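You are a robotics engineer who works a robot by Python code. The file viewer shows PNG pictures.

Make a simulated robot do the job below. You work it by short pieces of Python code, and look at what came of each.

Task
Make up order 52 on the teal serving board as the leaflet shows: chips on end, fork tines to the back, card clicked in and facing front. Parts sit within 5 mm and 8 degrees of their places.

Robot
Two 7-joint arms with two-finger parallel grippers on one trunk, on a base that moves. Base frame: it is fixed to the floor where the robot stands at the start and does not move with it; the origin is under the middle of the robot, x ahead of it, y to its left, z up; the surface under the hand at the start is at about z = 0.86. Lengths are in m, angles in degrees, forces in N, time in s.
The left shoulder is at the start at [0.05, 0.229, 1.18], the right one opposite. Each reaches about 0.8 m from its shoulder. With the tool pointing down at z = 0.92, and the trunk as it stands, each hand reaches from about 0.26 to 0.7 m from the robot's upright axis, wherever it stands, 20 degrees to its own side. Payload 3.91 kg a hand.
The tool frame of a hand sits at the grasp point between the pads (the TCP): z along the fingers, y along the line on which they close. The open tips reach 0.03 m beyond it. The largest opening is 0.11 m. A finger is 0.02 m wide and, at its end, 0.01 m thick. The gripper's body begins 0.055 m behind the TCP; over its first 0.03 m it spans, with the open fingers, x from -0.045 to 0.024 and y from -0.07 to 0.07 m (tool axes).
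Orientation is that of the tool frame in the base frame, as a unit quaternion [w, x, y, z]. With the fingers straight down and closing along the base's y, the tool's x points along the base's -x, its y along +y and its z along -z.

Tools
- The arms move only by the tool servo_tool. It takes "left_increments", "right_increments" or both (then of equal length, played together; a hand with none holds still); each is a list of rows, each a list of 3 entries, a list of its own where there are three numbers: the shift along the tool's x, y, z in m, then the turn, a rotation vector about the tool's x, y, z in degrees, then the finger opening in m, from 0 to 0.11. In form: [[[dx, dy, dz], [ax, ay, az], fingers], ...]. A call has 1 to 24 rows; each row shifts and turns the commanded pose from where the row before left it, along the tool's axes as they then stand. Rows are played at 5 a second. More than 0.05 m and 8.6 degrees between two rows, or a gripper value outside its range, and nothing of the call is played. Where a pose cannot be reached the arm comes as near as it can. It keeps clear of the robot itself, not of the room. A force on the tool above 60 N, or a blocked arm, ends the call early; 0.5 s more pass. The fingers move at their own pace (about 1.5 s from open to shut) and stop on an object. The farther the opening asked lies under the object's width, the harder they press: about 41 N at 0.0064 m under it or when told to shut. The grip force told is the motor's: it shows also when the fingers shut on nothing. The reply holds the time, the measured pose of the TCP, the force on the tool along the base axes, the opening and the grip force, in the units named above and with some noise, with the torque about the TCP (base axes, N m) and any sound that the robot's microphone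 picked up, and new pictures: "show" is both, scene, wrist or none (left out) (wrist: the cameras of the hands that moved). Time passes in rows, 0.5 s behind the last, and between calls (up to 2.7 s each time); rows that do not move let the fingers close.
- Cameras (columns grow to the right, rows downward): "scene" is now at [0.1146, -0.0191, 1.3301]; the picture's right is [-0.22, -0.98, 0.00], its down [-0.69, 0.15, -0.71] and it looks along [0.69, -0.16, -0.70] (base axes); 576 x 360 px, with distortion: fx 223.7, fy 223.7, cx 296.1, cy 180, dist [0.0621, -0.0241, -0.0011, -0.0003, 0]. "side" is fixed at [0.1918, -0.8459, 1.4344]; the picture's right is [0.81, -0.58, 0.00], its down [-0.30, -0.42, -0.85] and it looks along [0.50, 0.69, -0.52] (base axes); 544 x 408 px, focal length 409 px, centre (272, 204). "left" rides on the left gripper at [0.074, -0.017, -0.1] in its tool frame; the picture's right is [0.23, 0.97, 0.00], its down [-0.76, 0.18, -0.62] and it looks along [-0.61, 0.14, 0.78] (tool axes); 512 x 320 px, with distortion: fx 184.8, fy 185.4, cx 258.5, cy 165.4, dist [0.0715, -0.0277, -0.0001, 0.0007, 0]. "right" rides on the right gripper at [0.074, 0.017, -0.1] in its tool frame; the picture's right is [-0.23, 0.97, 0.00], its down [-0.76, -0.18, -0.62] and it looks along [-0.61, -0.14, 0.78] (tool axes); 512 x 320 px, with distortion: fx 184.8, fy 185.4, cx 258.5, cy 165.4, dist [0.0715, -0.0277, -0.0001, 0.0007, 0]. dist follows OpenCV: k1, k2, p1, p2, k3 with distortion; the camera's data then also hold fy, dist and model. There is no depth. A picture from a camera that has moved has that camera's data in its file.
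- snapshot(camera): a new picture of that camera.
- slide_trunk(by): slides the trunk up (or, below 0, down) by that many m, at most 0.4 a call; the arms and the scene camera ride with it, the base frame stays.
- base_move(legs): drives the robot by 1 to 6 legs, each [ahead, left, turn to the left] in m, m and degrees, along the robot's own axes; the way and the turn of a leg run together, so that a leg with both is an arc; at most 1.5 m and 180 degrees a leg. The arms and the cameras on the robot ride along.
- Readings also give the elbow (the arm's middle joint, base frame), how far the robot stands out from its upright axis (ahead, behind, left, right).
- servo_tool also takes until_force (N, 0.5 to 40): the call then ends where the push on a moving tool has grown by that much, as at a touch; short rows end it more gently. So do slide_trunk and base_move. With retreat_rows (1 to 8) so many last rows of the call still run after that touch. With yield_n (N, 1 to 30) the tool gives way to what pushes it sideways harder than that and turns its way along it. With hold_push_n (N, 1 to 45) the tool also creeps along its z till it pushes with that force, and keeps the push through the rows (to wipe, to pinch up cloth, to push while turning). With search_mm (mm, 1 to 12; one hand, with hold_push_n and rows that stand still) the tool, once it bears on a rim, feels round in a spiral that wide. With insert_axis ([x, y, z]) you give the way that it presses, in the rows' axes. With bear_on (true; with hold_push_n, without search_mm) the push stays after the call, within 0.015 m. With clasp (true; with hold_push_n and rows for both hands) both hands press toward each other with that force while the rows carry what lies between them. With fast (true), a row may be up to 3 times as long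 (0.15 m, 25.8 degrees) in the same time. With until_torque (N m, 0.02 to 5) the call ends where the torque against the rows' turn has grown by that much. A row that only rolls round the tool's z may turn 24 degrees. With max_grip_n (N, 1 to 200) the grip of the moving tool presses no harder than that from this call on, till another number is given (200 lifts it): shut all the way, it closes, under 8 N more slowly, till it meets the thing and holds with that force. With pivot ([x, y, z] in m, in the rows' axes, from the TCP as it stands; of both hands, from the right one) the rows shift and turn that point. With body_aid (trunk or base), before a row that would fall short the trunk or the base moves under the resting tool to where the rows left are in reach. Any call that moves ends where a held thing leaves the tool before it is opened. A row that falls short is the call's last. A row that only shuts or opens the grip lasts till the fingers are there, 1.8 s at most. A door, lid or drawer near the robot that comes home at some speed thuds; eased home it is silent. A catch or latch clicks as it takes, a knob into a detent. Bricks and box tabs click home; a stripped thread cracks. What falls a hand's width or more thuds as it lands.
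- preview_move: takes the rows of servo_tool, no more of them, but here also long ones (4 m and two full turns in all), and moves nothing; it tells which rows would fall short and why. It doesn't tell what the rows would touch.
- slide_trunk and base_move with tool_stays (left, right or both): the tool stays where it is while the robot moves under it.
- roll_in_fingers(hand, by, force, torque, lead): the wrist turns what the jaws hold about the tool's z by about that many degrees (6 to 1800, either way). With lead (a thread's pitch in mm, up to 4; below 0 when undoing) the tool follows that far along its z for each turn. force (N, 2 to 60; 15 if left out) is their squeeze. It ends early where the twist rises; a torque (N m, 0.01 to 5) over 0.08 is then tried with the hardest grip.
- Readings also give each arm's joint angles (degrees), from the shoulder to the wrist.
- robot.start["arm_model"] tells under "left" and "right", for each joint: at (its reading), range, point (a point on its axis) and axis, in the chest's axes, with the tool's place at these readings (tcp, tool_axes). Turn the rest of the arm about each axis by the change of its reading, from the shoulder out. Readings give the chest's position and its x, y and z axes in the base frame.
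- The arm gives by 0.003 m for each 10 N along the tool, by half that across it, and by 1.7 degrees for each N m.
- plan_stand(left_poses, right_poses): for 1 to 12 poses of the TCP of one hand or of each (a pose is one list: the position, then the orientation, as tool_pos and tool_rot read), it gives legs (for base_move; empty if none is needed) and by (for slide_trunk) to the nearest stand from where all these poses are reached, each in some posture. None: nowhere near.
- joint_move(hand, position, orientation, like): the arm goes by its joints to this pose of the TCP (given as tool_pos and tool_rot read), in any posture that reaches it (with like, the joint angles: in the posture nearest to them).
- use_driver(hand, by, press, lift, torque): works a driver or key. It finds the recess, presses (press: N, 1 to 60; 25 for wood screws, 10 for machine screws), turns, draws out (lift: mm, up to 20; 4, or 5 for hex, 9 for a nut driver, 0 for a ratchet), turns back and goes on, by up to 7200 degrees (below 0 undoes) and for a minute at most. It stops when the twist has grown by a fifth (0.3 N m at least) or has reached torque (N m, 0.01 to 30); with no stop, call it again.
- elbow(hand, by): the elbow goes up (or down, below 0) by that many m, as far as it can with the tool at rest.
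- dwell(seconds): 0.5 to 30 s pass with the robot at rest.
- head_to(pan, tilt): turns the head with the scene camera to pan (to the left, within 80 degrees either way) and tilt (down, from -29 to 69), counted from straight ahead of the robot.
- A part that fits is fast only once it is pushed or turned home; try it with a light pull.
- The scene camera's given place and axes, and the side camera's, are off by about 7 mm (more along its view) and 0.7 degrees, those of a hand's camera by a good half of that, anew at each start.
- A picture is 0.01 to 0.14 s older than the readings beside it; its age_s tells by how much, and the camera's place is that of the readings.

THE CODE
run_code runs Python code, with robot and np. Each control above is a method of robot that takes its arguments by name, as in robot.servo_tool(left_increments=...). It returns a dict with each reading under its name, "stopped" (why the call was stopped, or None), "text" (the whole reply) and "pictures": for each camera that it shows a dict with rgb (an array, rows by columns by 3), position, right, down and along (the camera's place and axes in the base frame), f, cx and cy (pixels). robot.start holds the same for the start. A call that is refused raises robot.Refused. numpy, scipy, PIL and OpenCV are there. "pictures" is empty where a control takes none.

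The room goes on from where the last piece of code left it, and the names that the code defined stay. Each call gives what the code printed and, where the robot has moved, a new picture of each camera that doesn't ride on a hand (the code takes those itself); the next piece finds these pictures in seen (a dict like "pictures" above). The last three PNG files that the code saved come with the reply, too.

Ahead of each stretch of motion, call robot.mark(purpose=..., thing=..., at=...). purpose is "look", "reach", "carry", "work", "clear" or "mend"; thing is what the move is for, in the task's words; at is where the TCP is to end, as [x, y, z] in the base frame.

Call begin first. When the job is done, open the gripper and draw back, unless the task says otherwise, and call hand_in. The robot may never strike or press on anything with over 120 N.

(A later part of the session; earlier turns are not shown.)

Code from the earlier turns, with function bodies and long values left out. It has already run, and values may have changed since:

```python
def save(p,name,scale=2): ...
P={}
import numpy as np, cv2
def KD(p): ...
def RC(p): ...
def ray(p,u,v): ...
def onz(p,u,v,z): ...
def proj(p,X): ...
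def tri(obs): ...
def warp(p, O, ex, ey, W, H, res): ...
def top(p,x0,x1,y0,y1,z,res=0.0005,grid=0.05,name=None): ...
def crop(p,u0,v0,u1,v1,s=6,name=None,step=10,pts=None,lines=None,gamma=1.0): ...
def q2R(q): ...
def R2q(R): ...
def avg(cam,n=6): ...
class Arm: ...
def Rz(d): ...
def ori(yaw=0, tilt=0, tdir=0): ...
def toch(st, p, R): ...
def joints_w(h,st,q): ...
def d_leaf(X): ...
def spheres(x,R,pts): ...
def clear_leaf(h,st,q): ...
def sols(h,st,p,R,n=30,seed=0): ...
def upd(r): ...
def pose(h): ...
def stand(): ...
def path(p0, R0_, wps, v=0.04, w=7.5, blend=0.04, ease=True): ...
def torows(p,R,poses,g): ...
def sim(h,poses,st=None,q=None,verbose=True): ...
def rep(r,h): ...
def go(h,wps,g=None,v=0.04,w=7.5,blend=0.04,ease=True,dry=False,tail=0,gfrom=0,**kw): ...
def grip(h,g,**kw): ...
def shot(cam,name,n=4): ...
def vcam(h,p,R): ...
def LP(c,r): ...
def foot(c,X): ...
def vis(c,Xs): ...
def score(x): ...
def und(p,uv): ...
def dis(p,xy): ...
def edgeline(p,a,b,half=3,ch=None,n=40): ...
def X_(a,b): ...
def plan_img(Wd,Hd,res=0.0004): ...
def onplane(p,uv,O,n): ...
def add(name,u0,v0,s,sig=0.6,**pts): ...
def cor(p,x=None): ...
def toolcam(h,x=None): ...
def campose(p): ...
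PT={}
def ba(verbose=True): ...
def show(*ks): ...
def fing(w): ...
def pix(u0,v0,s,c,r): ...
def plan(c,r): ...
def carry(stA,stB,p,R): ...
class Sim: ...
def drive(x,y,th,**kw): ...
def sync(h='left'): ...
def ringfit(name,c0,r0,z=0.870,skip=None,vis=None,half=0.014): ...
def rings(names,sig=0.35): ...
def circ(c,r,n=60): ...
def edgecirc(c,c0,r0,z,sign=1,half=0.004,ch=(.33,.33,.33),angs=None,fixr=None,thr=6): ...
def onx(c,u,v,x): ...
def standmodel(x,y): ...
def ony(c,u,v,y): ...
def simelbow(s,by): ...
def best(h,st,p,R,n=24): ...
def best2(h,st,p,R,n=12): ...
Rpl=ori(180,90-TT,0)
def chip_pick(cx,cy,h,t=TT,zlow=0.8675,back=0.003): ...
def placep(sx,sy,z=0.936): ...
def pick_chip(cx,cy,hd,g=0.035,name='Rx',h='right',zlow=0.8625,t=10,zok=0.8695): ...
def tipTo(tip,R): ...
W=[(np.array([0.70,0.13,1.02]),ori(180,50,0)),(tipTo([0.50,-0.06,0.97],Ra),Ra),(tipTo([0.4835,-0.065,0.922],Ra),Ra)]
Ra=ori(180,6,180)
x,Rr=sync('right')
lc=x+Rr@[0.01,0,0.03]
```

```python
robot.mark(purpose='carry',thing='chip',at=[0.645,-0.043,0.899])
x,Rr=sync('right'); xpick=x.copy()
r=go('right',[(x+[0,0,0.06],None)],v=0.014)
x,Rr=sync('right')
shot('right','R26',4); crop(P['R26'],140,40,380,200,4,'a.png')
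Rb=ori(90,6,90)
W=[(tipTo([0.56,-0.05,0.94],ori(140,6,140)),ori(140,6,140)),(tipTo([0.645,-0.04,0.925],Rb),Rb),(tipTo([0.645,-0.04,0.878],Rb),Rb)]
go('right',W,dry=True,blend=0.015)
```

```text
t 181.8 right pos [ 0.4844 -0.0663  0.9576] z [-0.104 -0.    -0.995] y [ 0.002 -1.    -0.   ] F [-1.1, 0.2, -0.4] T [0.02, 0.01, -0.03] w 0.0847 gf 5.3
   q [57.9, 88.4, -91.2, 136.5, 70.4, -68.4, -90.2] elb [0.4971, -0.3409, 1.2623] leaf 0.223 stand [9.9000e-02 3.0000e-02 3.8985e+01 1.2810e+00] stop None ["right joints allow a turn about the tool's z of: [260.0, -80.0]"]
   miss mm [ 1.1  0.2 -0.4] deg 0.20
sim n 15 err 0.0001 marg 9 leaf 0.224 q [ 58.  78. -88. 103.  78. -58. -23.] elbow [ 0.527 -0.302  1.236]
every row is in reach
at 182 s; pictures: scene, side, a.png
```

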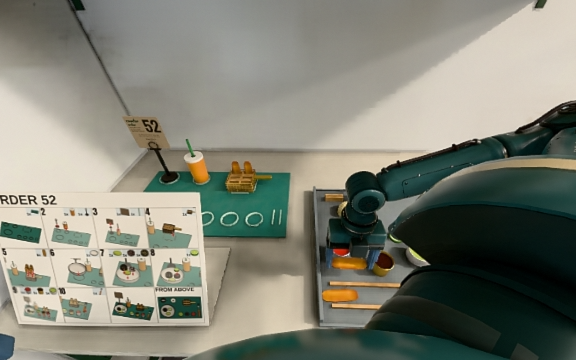

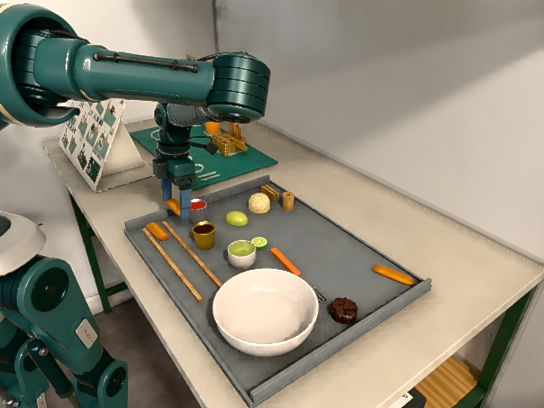

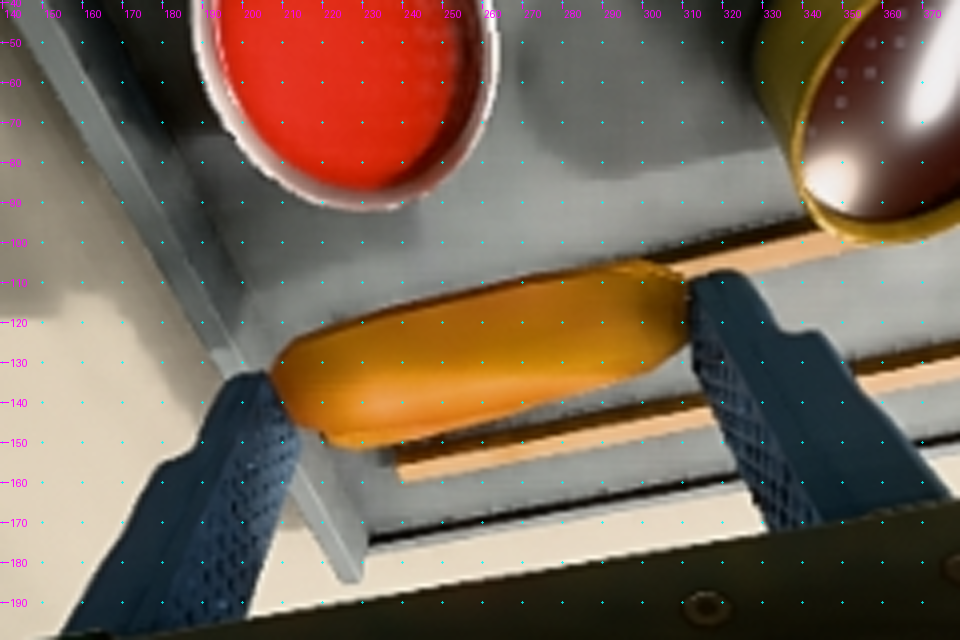

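```python
sync('right')
W=[(tipTo([0.56,-0.05,0.94],ori(140,6,140)),ori(140,6,140)),(tipTo([0.645,-0.037,0.925],Rb),Rb),(tipTo([0.645,-0.037,0.879],Rb),Rb)]
r=go('right',W,blend=0.015,v=0.025)
x,Rr=sync('right')
r=go('right',[(tipTo([0.645,-0.037,0.8635],Rb),Rb)],v=0.004,until_force=2.0)
x,Rr=sync('right'); lc=x+Rr@[0.01,0,0.03]; print('low corner',lc)
shot('right','R27',4); crop(P['R27'],140,40,380,200,4,'a.png')
top(cor('R27'),0.58,0.72,-0.10,0.01,0.870,res=0.00017,grid=0.01,name='b.png')
```

```text
t 185.4 right pos [ 0.6472 -0.0376  0.9109] z [ 0.007  0.106 -0.994] y [-1.     0.    -0.007] F [0.4, -0.2, 0.1] T [0.0, 0.01, 0.02] w 0.0847 gf 5.0
   q [59.7, 76.9, -89.0, 103.3, 78.0, -58.3, -22.5] elb [0.5262, -0.3018, 1.2346] leaf 0.272 stand [1.0000e-01 2.9000e-02 3.8985e+01 1.2800e+00] stop None ["right joints allow a turn about the tool's z of: [190.0, -150.0]"]
   miss mm [2.2 2.5 2.1] deg 0.41
t 187.1 right pos [ 0.6479 -0.0409  0.8995] z [ 0.     0.107 -0.994] y [-1.  0.  0.] F [-0.2, 0.0, 0.0] T [0.0, -0.01, -0.01] w 0.0847 gf 5.6
   q [58.5, 76.2, -89.3, 101.6, 78.4, -56.9, -23.6] elb [0.531, -0.2956, 1.2311] leaf 0.277 stand [1.0000e-01 2.9000e-02 3.8985e+01 1.2800e+00] stop stopped in row 6 (right hand): the force on the tool changed by as much as was asked; the commanded pose now lies on the row's line, as far along as the tool got ["right joints allow a turn about the tool's z of: [190.0, -150.0]", "stopped in row 6 (right hand): the force on the tool changed by as much as was asked; the commanded pose now lies on the row's line, as far along as the tool got"]
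   miss mm [ 2.9 -0.8  6.2] deg 0.16
low corner [ 0.64581025 -0.04786127  0.86720241]
at 187 s; pictures: scene, side, a.png, b.png
```

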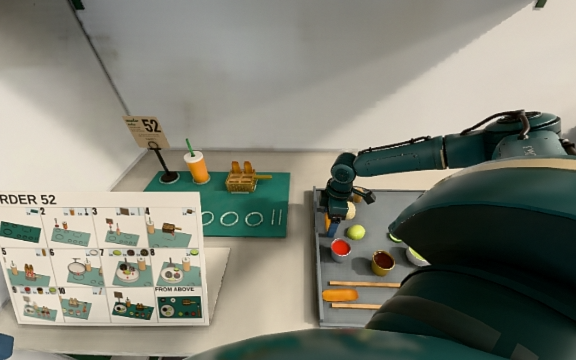

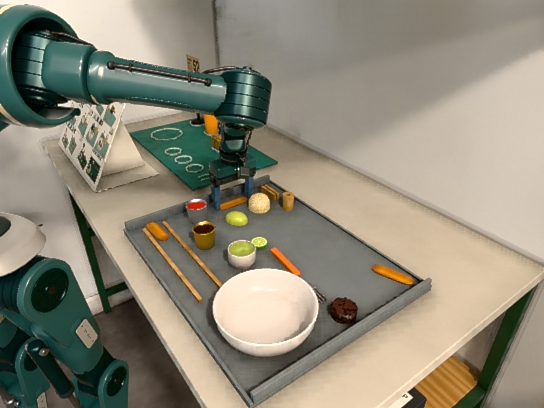

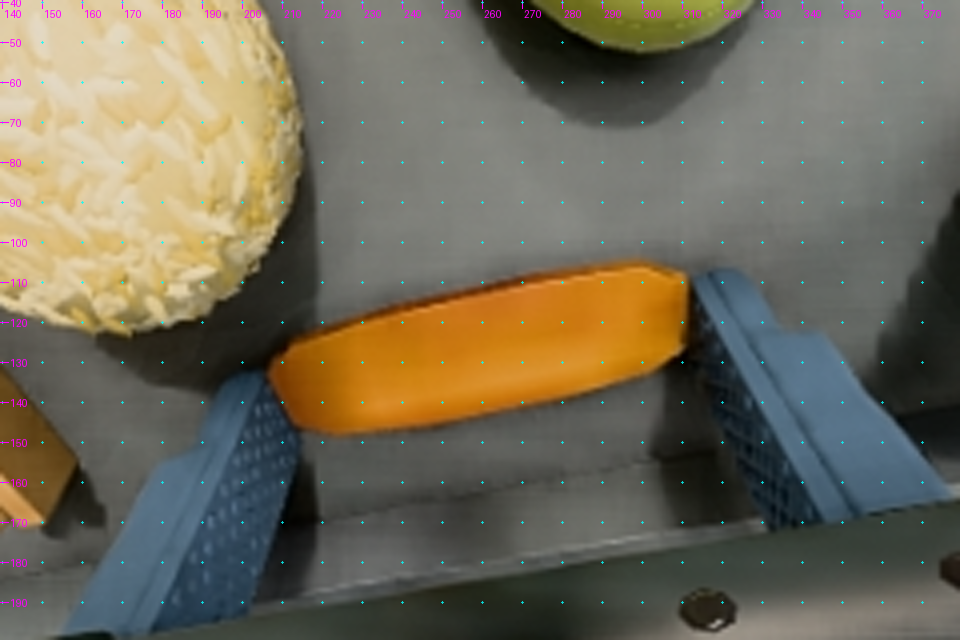

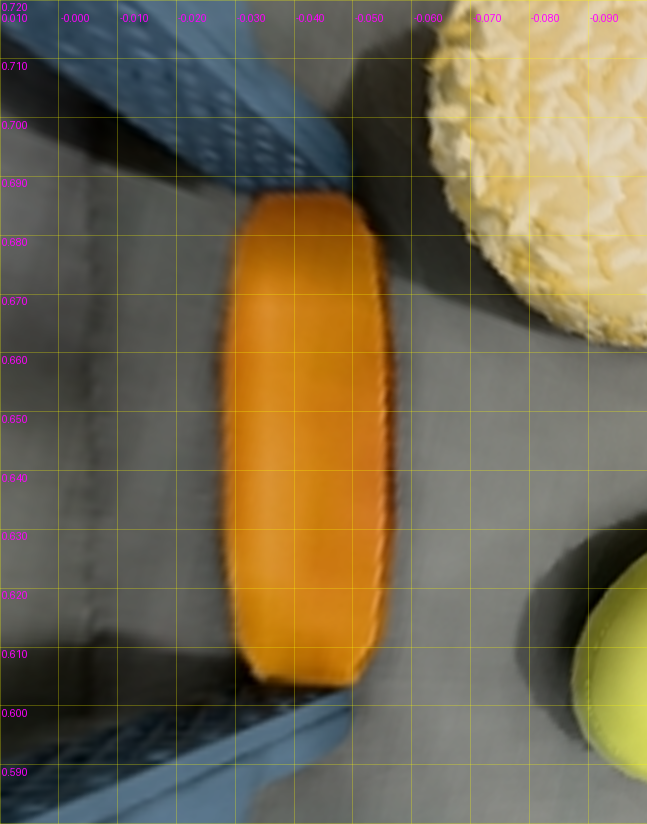

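```python
r=grip('right',0.092)
robot.mark(purpose='reach',thing='chip',at=[0.651,-0.042,0.898])
x,Rr=sync('right')
ph,Rh=chip_pick(0.645,-0.0418,180,zlow=0.884,back=0.001)
Rm=ori(135,8,135)
W=[(x+[0,0,0.022],None),(tipTo([0.645,-0.042,0.90],Rm),Rm),(ph,Rh)]
r=go('right',W,g=0.036,gfrom=2,v=0.012,blend=0.01)
x,Rr=sync('right'); print(x)
shot('right','R28',4); top(cor('R28'),0.58,0.72,-0.10,0.01,0.870,res=0.00017,grid=0.01,name='b.png')
```

```text
t 187.7 right pos [ 0.6478 -0.0408  0.8995] z [ 0.     0.107 -0.994] y [-1.  0.  0.] F [0.6, 0.4, 0.1] T [-0.05, 0.03, -0.02] w 0.0916 gf 0.2
   q [58.5, 76.2, -89.3, 101.6, 78.3, -56.9, -23.5] elb [0.531, -0.2956, 1.2311] leaf 0.277 stand [1.0000e-01 2.9000e-02 3.8985e+01 1.2800e+00] stop None ["right joints allow a turn about the tool's z of: [190.0, -150.0]"]
t 191.3 right pos [ 0.6527 -0.0393  0.9165] z [-0.169  0.004 -0.986] y [ 0.004 -1.    -0.004] F [0.6, -0.7, -0.2] T [0.02, -0.03, 0.02] w 0.0437 gf 0.0
   q [61.8, 71.6, -87.3, 93.8, 88.2, -71.3, -120.2] elb [0.5455, -0.2759, 1.2282] leaf 0.259 stand [9.9000e-02 2.9000e-02 3.8985e+01 1.2810e+00] stop None ["right joints allow a turn about the tool's z of: [290.0, -50.0]"]
   miss mm [1.5 2.5 1.2] deg 0.41
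[ 0.65176699 -0.0410224   0.91673699]
at 191 s; pictures: scene, side, b.png
```

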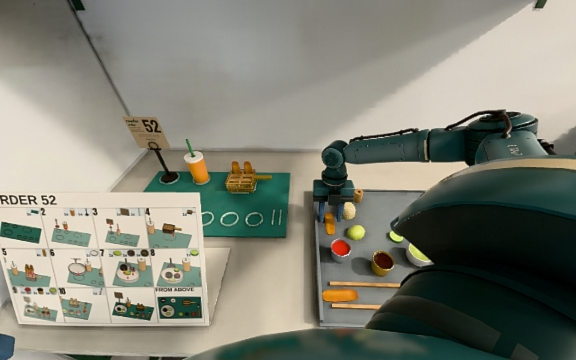

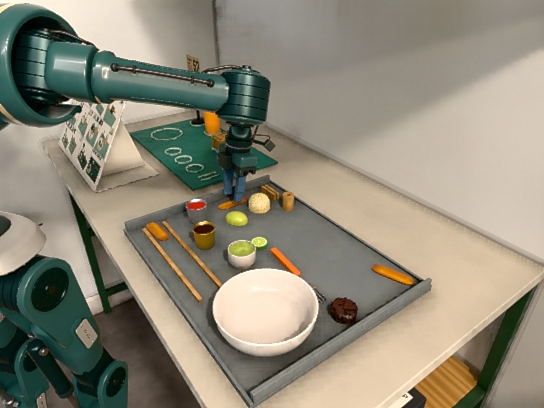

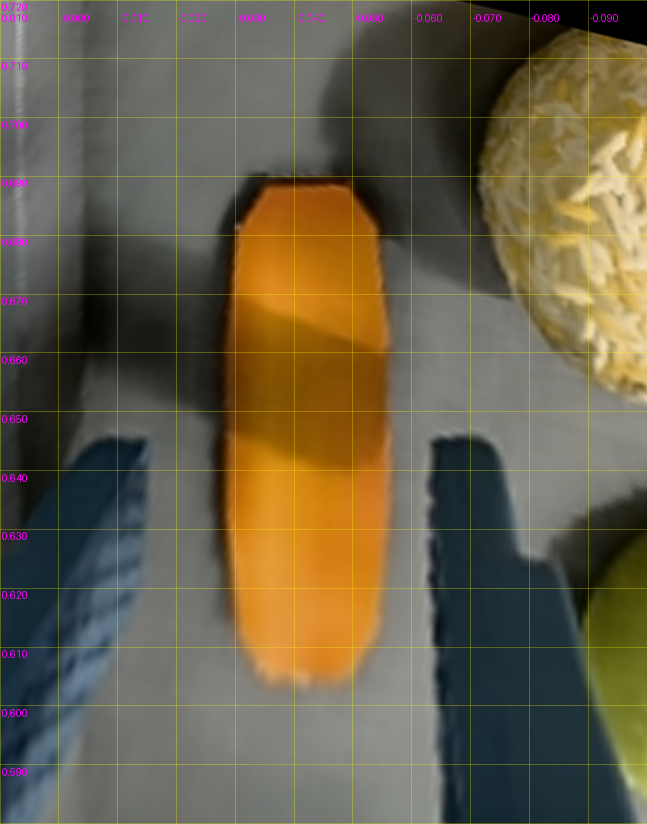

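```python
ok=pick_chip(0.6458,-0.0427,180,g=0.036,name='R29'); print(ok)
x,Rr=sync('right')
W=[(x+[0.002,0,0.06],None),(np.array([0.705,0.10,1.02]),ori(180,35,0)),(np.array([0.775,0.275,1.01]),ori(180,78,0)),(np.array([0.7865,0.285,0.966]),Rpl)]
go('right',W,v=0.033,w=6.5,dry=True)
```

```text
t 193.1 right pos [ 0.6538 -0.0426  0.8994] z [-0.171  0.003 -0.985] y [-0.008 -1.    -0.001] F [-0.1, 0.7, -0.3] T [-0.04, -0.01, 0.01] w 0.0353 gf 0.0
   q [59.8, 70.5, -87.7, 91.7, 87.9, -69.1, -120.8] elb [0.5426, -0.2742, 1.22] leaf 0.266 stand [9.9000e-02 2.9000e-02 3.8985e+01 1.2810e+00] stop stopped in row 6 (right hand): the force on the tool changed by as much as was asked; the commanded pose now lies on the row's line, as far along as the tool got ["right joints allow a turn about the tool's z of: [290.0, -50.0]", "stopped in row 6 (right hand): the force on the tool changed by as much as was asked; the commanded pose now lies on the row's line, as far along as the tool got"]
   miss mm [1.8 0.1 5.6] deg 0.49
tcp [ 0.65286945 -0.04339233  0.89887095] low corner [ 0.65753987 -0.04343646  0.867595  ]
t 194.0 right pos [ 0.6538 -0.0427  0.8994] z [-0.171  0.003 -0.985] y [-0.008 -1.    -0.001] F [0.6, -0.3, 0.7] T [0.01, 0.0, 0.0] w 0.0274 gf 5.6
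   q [59.8, 70.5, -87.7, 91.7, 87.9, -69.1, -120.8] elb [0.5426, -0.2742, 1.22] leaf 0.267 stand [9.9000e-02 2.9000e-02 3.8985e+01 1.2810e+00] stop None ["right joints allow a turn about the tool's z of: [290.0, -50.0]"]
True
sim n 19 err 0.0001 marg 30 leaf 0.028 q [  65.    9. -102.   41.   -4.  -73.  -63.] elbow [0.515 0.036 1.145]
every row is in reach
at 194 s; pictures: scene, side, a.png
```

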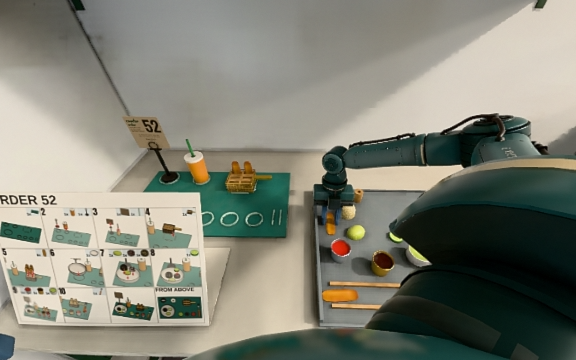

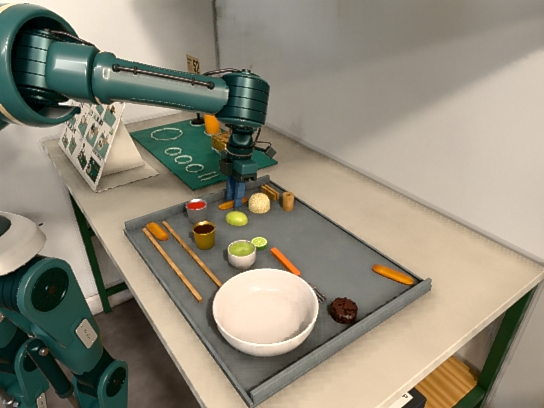

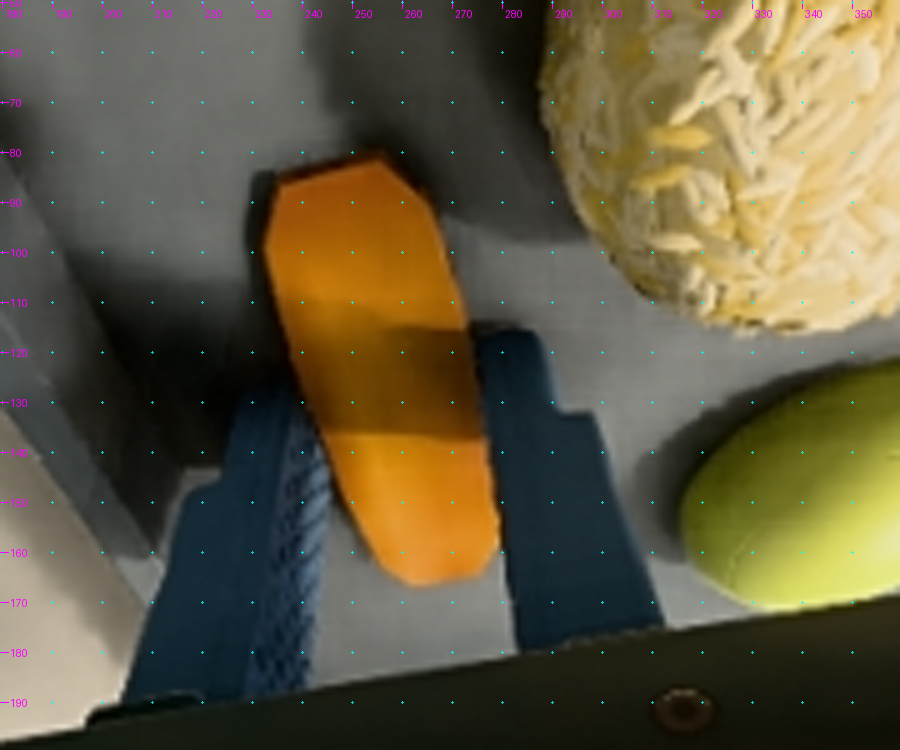

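```python
shot('side','side19',8); crop(P['side19'],40,70,200,210,6,'a.png',gamma=1.5)
shot('scene','S19',6); crop(P['S19'],150,170,270,340,5,'b.png',gamma=1.5)
print([ (k,PT[k].round(3).tolist()) for k in PT if 0.33<PT[k][0]<0.6 and PT[k][1]>0.2])
```

```text
[('lBR', [0.369, 0.247, 0.863]), ('lTR', [0.52, 0.248, 1.123]), ('lbb', [0.562, 0.25, 0.858])]
at 194 s; pictures: a.png, b.png
```

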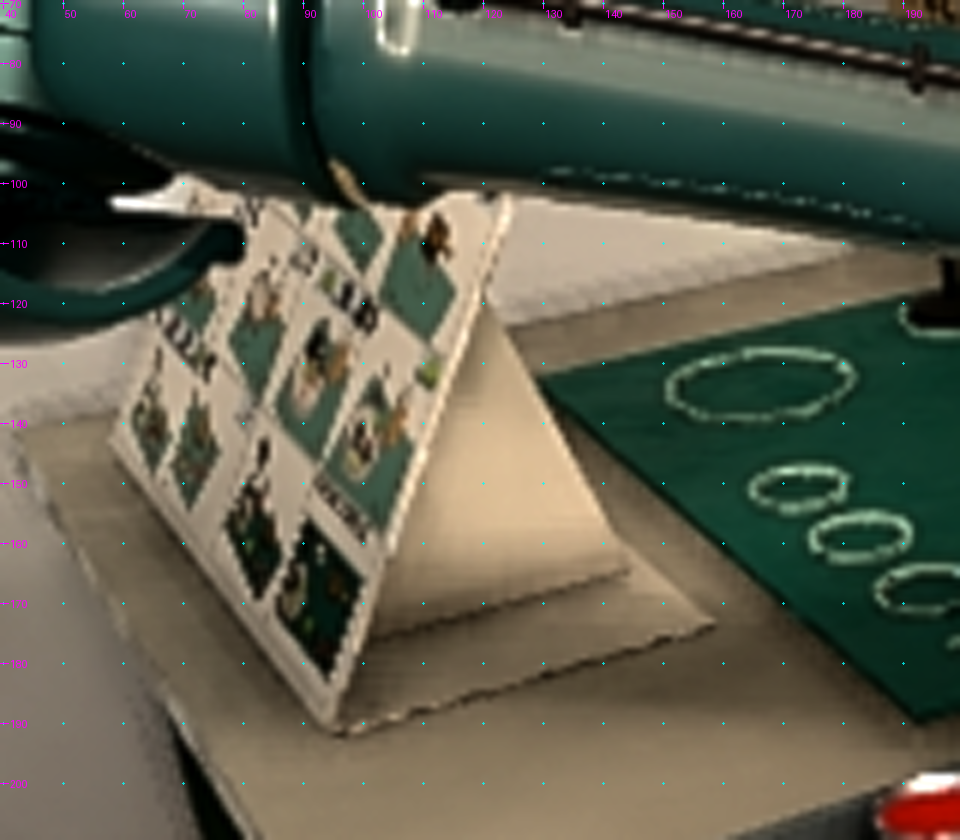

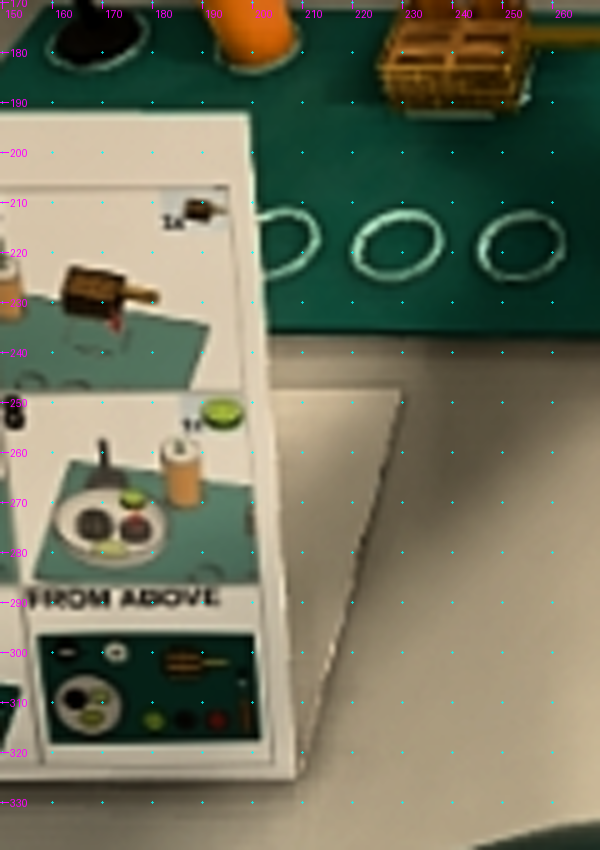

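```python
robot.mark(purpose='carry',thing='chip',at=[0.7865,0.285,0.936])
x,Rr=sync('right')
W=[(x+[0.002,0,0.06],None),(np.array([0.71,0.08,1.005]),ori(180,40,0)),(np.array([0.778,0.25,0.995]),ori(180,79,0)),(np.array([0.7865,0.285,0.985]),Rpl),(np.array([0.7865,0.285,0.966]),Rpl)]
go('right',W,v=0.033,w=6.5,blend=0.02,dry=True)
r=go('right',W,v=0.033,w=6.5,blend=0.02)
x,Rr=sync('right'); print(x,Rr.round(3))
shot('right','R30',6); crop(P['R30'],170,60,365,200,5,'a.png')
top(cor('R30'),0.78,0.86,0.20,0.34,0.910,res=0.00016,grid=0.01,name='b.png')
```

```text
sim n 19 err 0.0001 marg 31 leaf 0.047 q [ 64.   9. -99.  41.  -6. -73. -64.] elbow [0.514 0.034 1.142]
every row is in reach
t 198.3 right pos [0.7856 0.2877 0.9669] z [ 0.984  0.001 -0.176] y [ 0.002 -1.     0.001] F [-1.0, 0.6, -0.3] T [0.0, -0.01, -0.02] w 0.0274 gf 5.0
   q [63.9, 8.8, -98.8, 41.7, -6.0, -73.0, -64.4] elb [0.5139, 0.0342, 1.1386] leaf 0.053 stand [1.0000e-01 2.8000e-02 3.8985e+01 1.2800e+00] stop None ["right joints allow a turn about the tool's z of: [250.0, -120.0]"]
   miss mm [-0.9  2.7  0.9] deg 0.18
[0.7850236  0.28764497 0.96578318] [[ 0.178  0.001  0.984]
 [ 0.001 -1.     0.001]
 [ 0.984  0.001 -0.178]]
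at 198 s; pictures: scene, side, a.png, b.png
```

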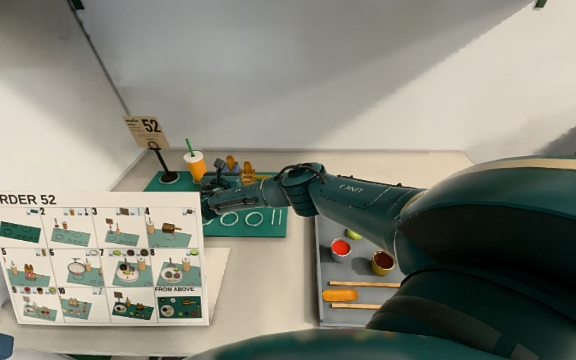

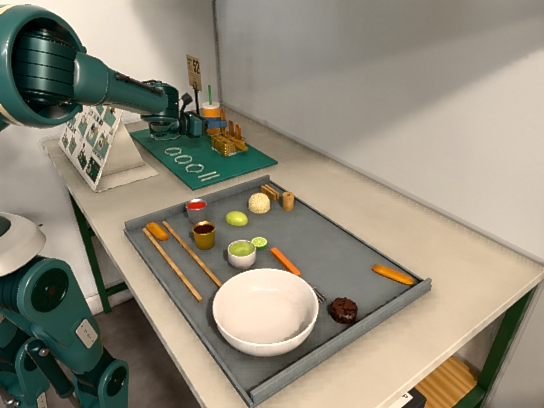

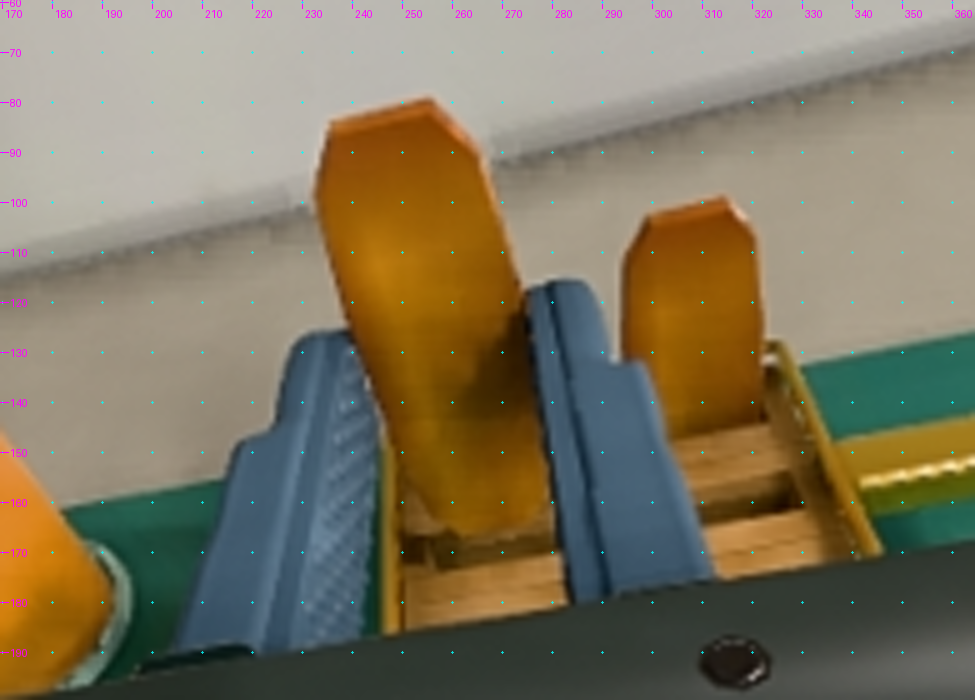

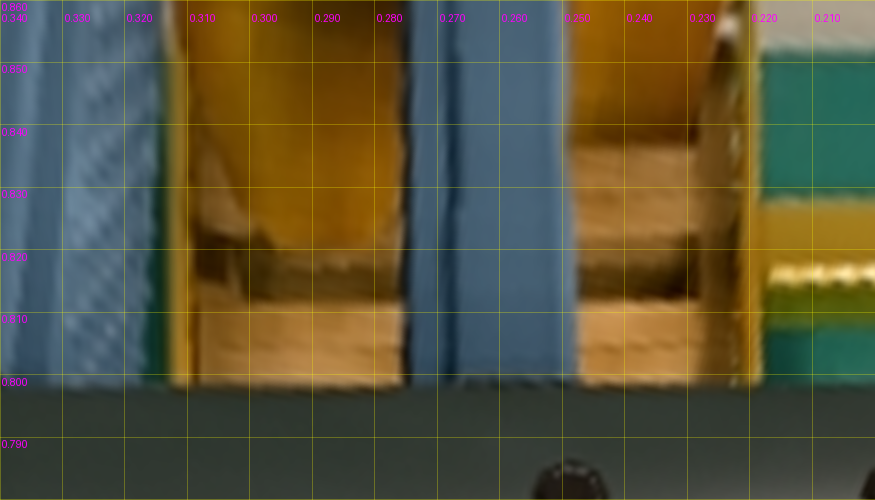

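```python
def insert(tx,ty,name,h='right',z=0.936):
    x,Rr=sync(h)
    r=go(h,[(np.array([tx,ty,min(x[2]-0.003,0.963)]),Rpl),(np.array([tx,ty,z]),Rpl)],v=0.005,until_force=2.0,blend=0.003)
    x,Rr=sync(h); print(x)
    shot(h,name,6); crop(P[name],170,60,365,200,5,'a.png'); return r
r=insert(0.7878,0.2848,'R31')
```

```text
t 200.3 right pos [0.788  0.2867 0.9351] z [ 0.986  0.001 -0.168] y [ 0.002 -1.     0.001] F [-0.2, 0.9, -0.5] T [0.0, 0.0, 0.0] w 0.0274 gf 5.6
   q [60.5, 3.0, -99.6, 28.6, -8.2, -66.6, -60.5] elb [0.4914, 0.0527, 1.1243] leaf 0.053 stand [1.0000e-01 2.9000e-02 3.8985e+01 1.2800e+00] stop None ["right joints allow a turn about the tool's z of: [240.0, -120.0]"]
   miss mm [ 0.2  1.9 -0.9] deg 0.36
[0.78693682 0.28590949 0.9348863 ]
at 200 s; pictures: scene, side, a.png
```

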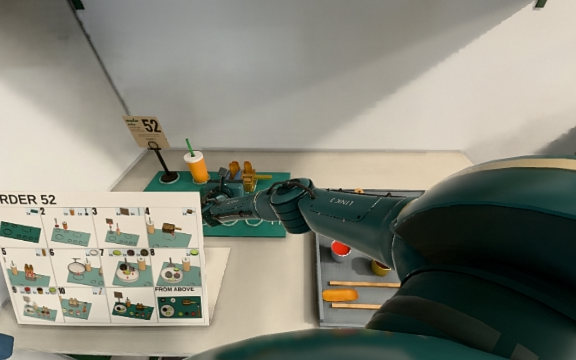

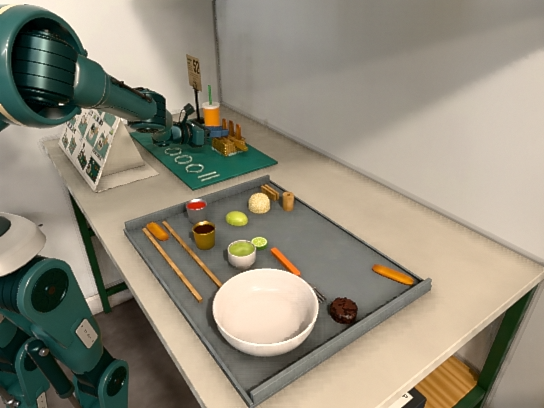

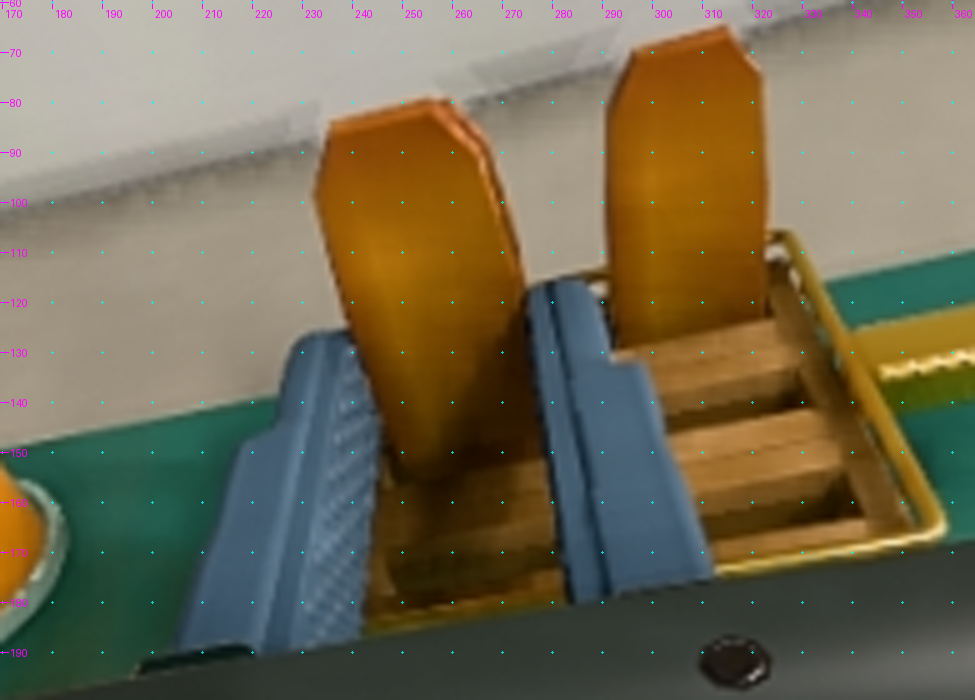

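```python
robot.mark(purpose='clear',thing='chip',at=[0.762,0.286,0.953])
r=grip('right',0.034)
shot('right','R32',4); crop(P['R32'],170,60,365,200,5,'a.png')
x,Rr=sync('right')
Ra=ori(182,10,182)
W=[(x+[-0.025,0,0.018],Rpl),(np.array([0.735,0.20,0.985]),ori(180,72,0)),(np.array([0.64,0.05,1.02]),ori(180,35,0)),(tipTo([0.45,-0.065,0.955],Ra),Ra),(tipTo([0.431,-0.069,0.905],Ra),Ra)]
go('right',W+[(tipTo([0.431,-0.069,0.87],Ra),Ra),(tipTo([0.431,-0.092,0.87],Ra),Ra)],g=0.094,dry=True,blend=0.02)
```

```text
t 200.9 right pos [0.7881 0.2866 0.9351] z [ 0.985  0.001 -0.17 ] y [ 0.002 -1.     0.001] F [-0.4, 0.5, 0.4] T [0.0, -0.01, 0.0] w 0.0334 gf 0.1
   q [60.5, 3.0, -99.6, 28.6, -8.2, -66.6, -60.5] elb [0.4914, 0.0527, 1.1243] leaf 0.053 stand [1.0000e-01 2.9000e-02 3.8985e+01 1.2800e+00] stop None ["right joints allow a turn about the tool's z of: [240.0, -120.0]"]
sim n 19 err 0.0001 marg 3 leaf 0.034 q [ 47.  86. -97. 135.  60. -58. -88.] elbow [ 0.497 -0.341  1.251]
every row is in reach
at 201 s; pictures: scene, side, a.png
```

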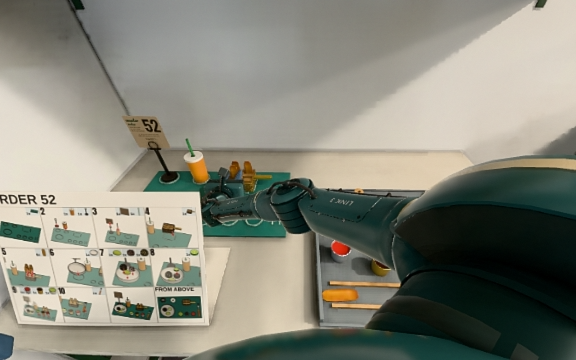

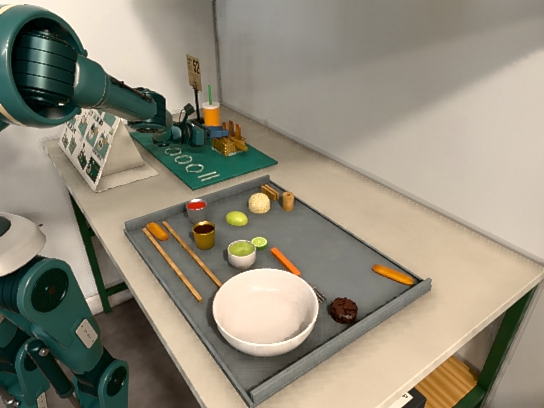

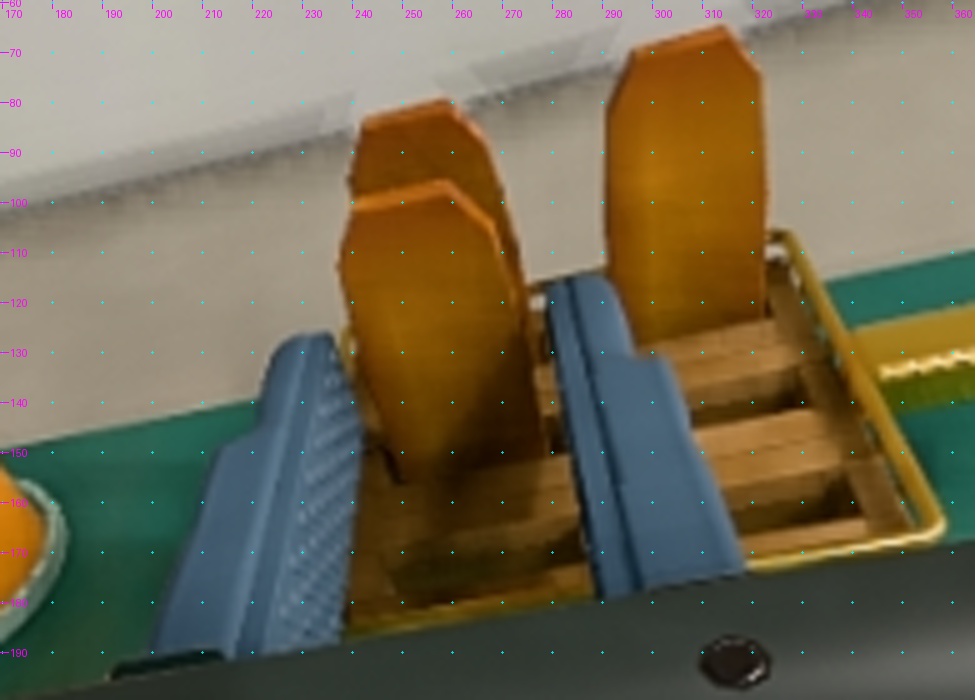

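```python
x,Rr=sync('right')
r=go('right',[(x+[-0.025,0,0.018],Rpl)],v=0.012)
robot.mark(purpose='reach',thing='chip',at=[0.436,-0.069,0.903])
sync('right')
W=[(np.array([0.735,0.20,0.985]),ori(180,72,0)),(np.array([0.64,0.05,1.02]),ori(180,35,0)),(tipTo([0.46,-0.062,0.945],Ra),Ra),(tipTo([0.430,-0.069,0.90],Ra),Ra)]
r=go('right',W,g=0.094,gfrom=2,blend=0.02)
x,Rr=sync('right'); print(x,Rr.round(3))
shot('right','R33',6); crop(P['R33'],100,0,420,240,3,'a.png')
top(cor('R33'),0.39,0.49,-0.15,0.02,0.870,res=0.00017,grid=0.01,name='b.png')
```

```text
t 202.2 right pos [0.762  0.2862 0.9535] z [ 0.984  0.005 -0.18 ] y [ 0.006 -1.     0.002] F [-0.1, -0.3, -1.8] T [0.01, 0.02, 0.0] w 0.0334 gf 0.0
   q [62.2, 9.6, -98.7, 46.0, -7.4, -76.7, -63.4] elb [0.5154, 0.0257, 1.1328] leaf 0.048 stand [1.0000e-01 2.9000e-02 3.8985e+01 1.2800e+00] stop None ["right joints allow a turn about the tool's z of: [250.0, -120.0]"]
   miss mm [0.1 0.4 0.7] deg 0.53
t 205.9 right pos [ 0.4346 -0.0657  0.9282] z [-0.171 -0.009 -0.985] y [ 0.032 -0.999  0.003] F [-0.2, 0.1, -0.7] T [0.0, -0.02, -0.01] w 0.0938 gf 0.0
   q [48.4, 84.5, -91.6, 138.7, 63.6, -65.1, -84.9] elb [0.5033, -0.3332, 1.2486] leaf 0.224 stand [1.0000e-01 3.0000e-02 3.8985e+01 1.2790e+00] stop None ["right joints allow a turn about the tool's z of: [250.0, -80.0]"]
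   miss mm [-0.6  3.1 -1.3] deg 0.27
[ 0.43399352 -0.06806968  0.92660133] [[ 0.985  0.031 -0.172]
 [ 0.03  -1.    -0.009]
 [-0.172  0.003 -0.985]]
at 206 s; pictures: scene, side, a.png, b.png
```

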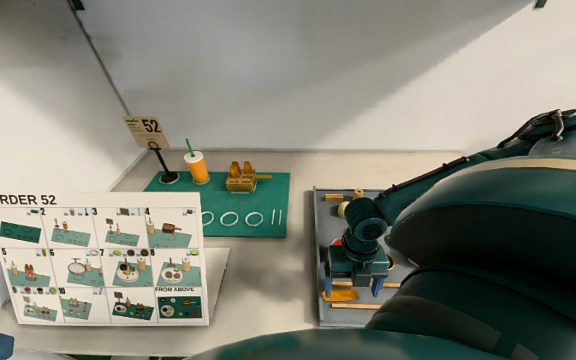

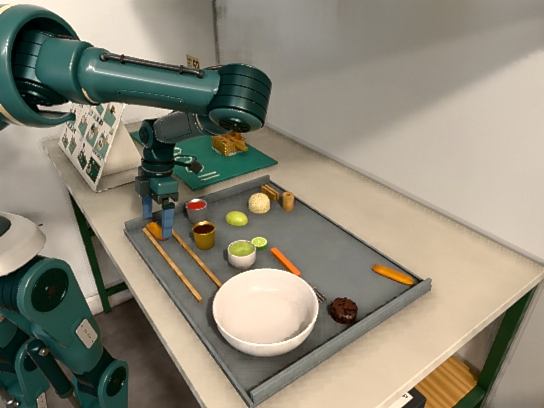

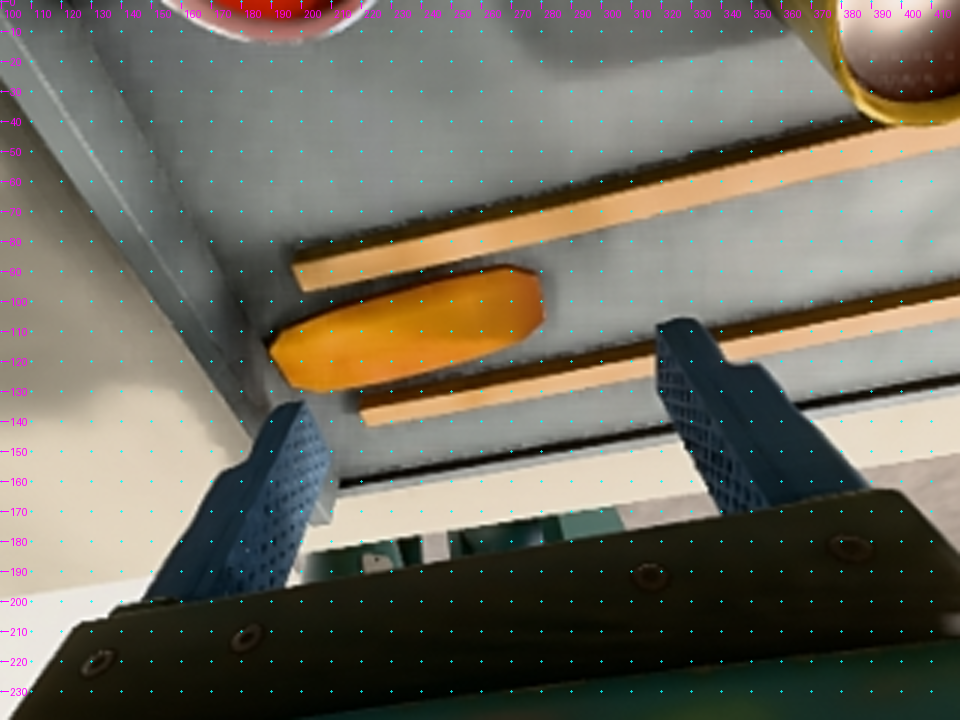

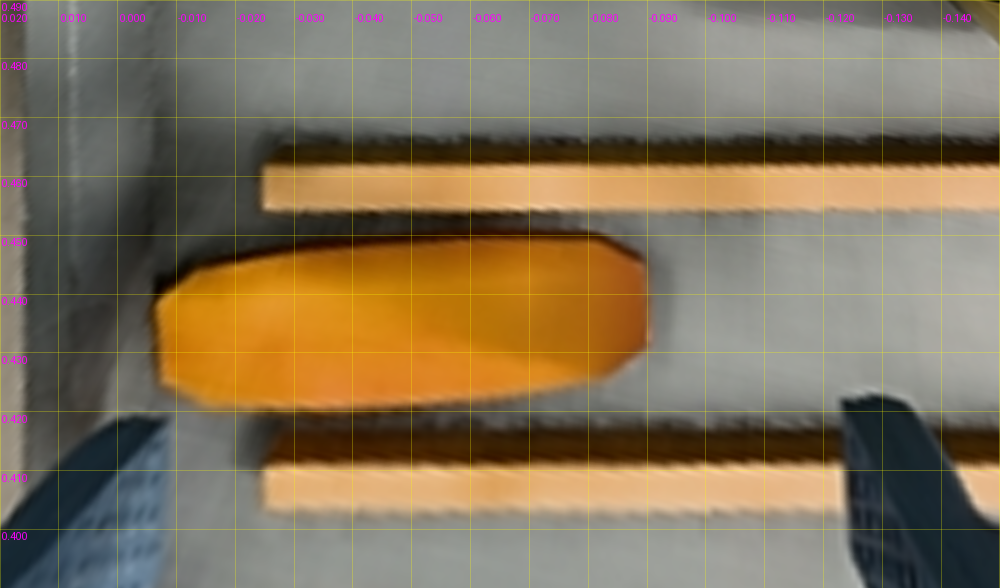

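```python
Ra=ori(182,6,182)
sync('right')
go('right',[(tipTo([0.432,-0.070,0.88],Ra),Ra),(tipTo([0.432,-0.070,0.865],Ra),Ra),(tipTo([0.433,-0.092,0.87],Ra),Ra)],dry=True,v=0.005)
r=go('right',[(tipTo([0.432,-0.070,0.88],Ra),Ra),(tipTo([0.432,-0.070,0.865],Ra),Ra)],v=0.005,until_force=2.5,blend=0.004)
x,Rr=sync('right'); print('low corner',x+Rr@[0.01,0,0.03])
shot('right','R34',4); top(cor('R34'),0.39,0.49,-0.15,0.02,0.870,res=0.00017,grid=0.01,name='b.png')
```

```text
sim n 13 err 0.0001 marg 5 leaf 0.226 q [ 44.  87. -96. 137.  52. -59. -83.] elbow [ 0.496 -0.341  1.251]
every row is in reach
t 207.9 right pos [ 0.4351 -0.068   0.9017] z [-0.102  0.004 -0.995] y [ 0.032 -0.999 -0.008] F [0.2, -0.2, 1.1] T [0.08, 0.02, -0.02] w 0.0938 gf 0.0
   q [44.8, 82.2, -93.8, 137.2, 53.2, -62.5, -80.1] elb [0.505, -0.3265, 1.2359] leaf 0.226 stand [1.0000e-01 3.0000e-02 3.8985e+01 1.2790e+00] stop stopped in row 8 (right hand): the force on the tool changed by as much as was asked; the commanded pose now lies on the row's line, as far along as the tool got ["right joints allow a turn about the tool's z of: [250.0, -90.0]", "stopped in row 8 (right hand): the force on the tool changed by as much as was asked; the commanded pose now lies on the row's line, as far along as the tool got"]
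   miss mm [-0.   1.9  6.9] deg 0.50
low corner [ 0.44140284 -0.06921308  0.87080314]
at 208 s; pictures: scene, side, b.png
```

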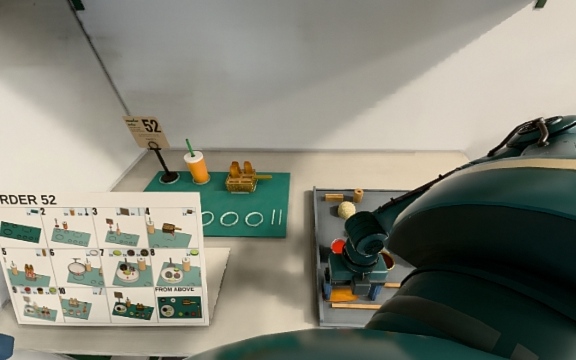

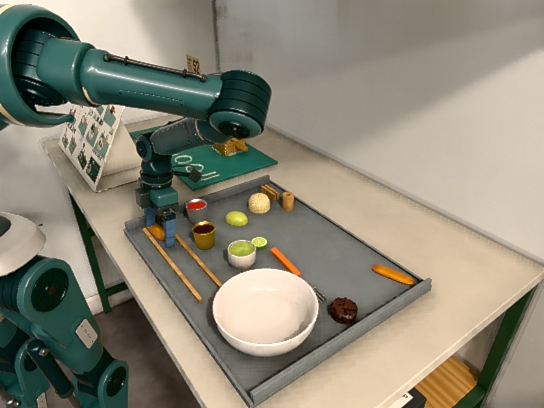

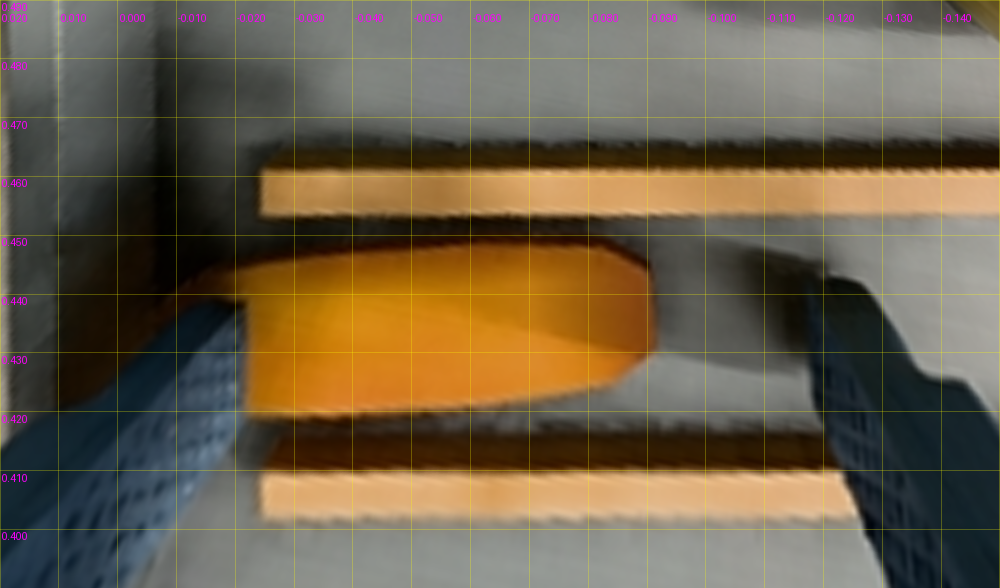

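```python
robot.mark(purpose='work',thing='chip',at=[0.436,-0.091,0.902])
x,Rr=sync('right')
d=(Rr.T@np.array([0.0003,-0.0044,0])).tolist()
rows=[[[0,0,0],[0,0,0],0.094]]*2+[[d,[0,0,0],0.094]]*5
r=upd(robot.servo_tool(right_increments=rows,hold_push_n=3.5)); rep(r,'right')
x,Rr=sync('right'); print('low corner',x+Rr@[0.01,0,0.03])
shot('right','R35',4); top(cor('R35'),0.39,0.49,-0.15,0.02,0.870,res=0.00017,grid=0.01,name='b.png')
```

```text
t 209.7 right pos [ 0.4385 -0.0881  0.9021] z [-0.102  0.01  -0.995] y [ 0.033 -0.999 -0.014] F [0.1, 0.7, 4.6] T [0.27, -0.03, -0.02] w 0.0942 gf 0.2
   q [43.4, 86.7, -94.7, 137.5, 52.5, -58.7, -83.1] elb [0.494, -0.3416, 1.2512] leaf 0.247 stand [1.0000e-01 3.0000e-02 3.8985e+01 1.2790e+00] stop None ["right joints allow a turn about the tool's z of: [250.0, -90.0]"]
low corner [ 0.44375129 -0.08740664  0.8700389 ]
at 210 s; pictures: scene, side, b.png
```

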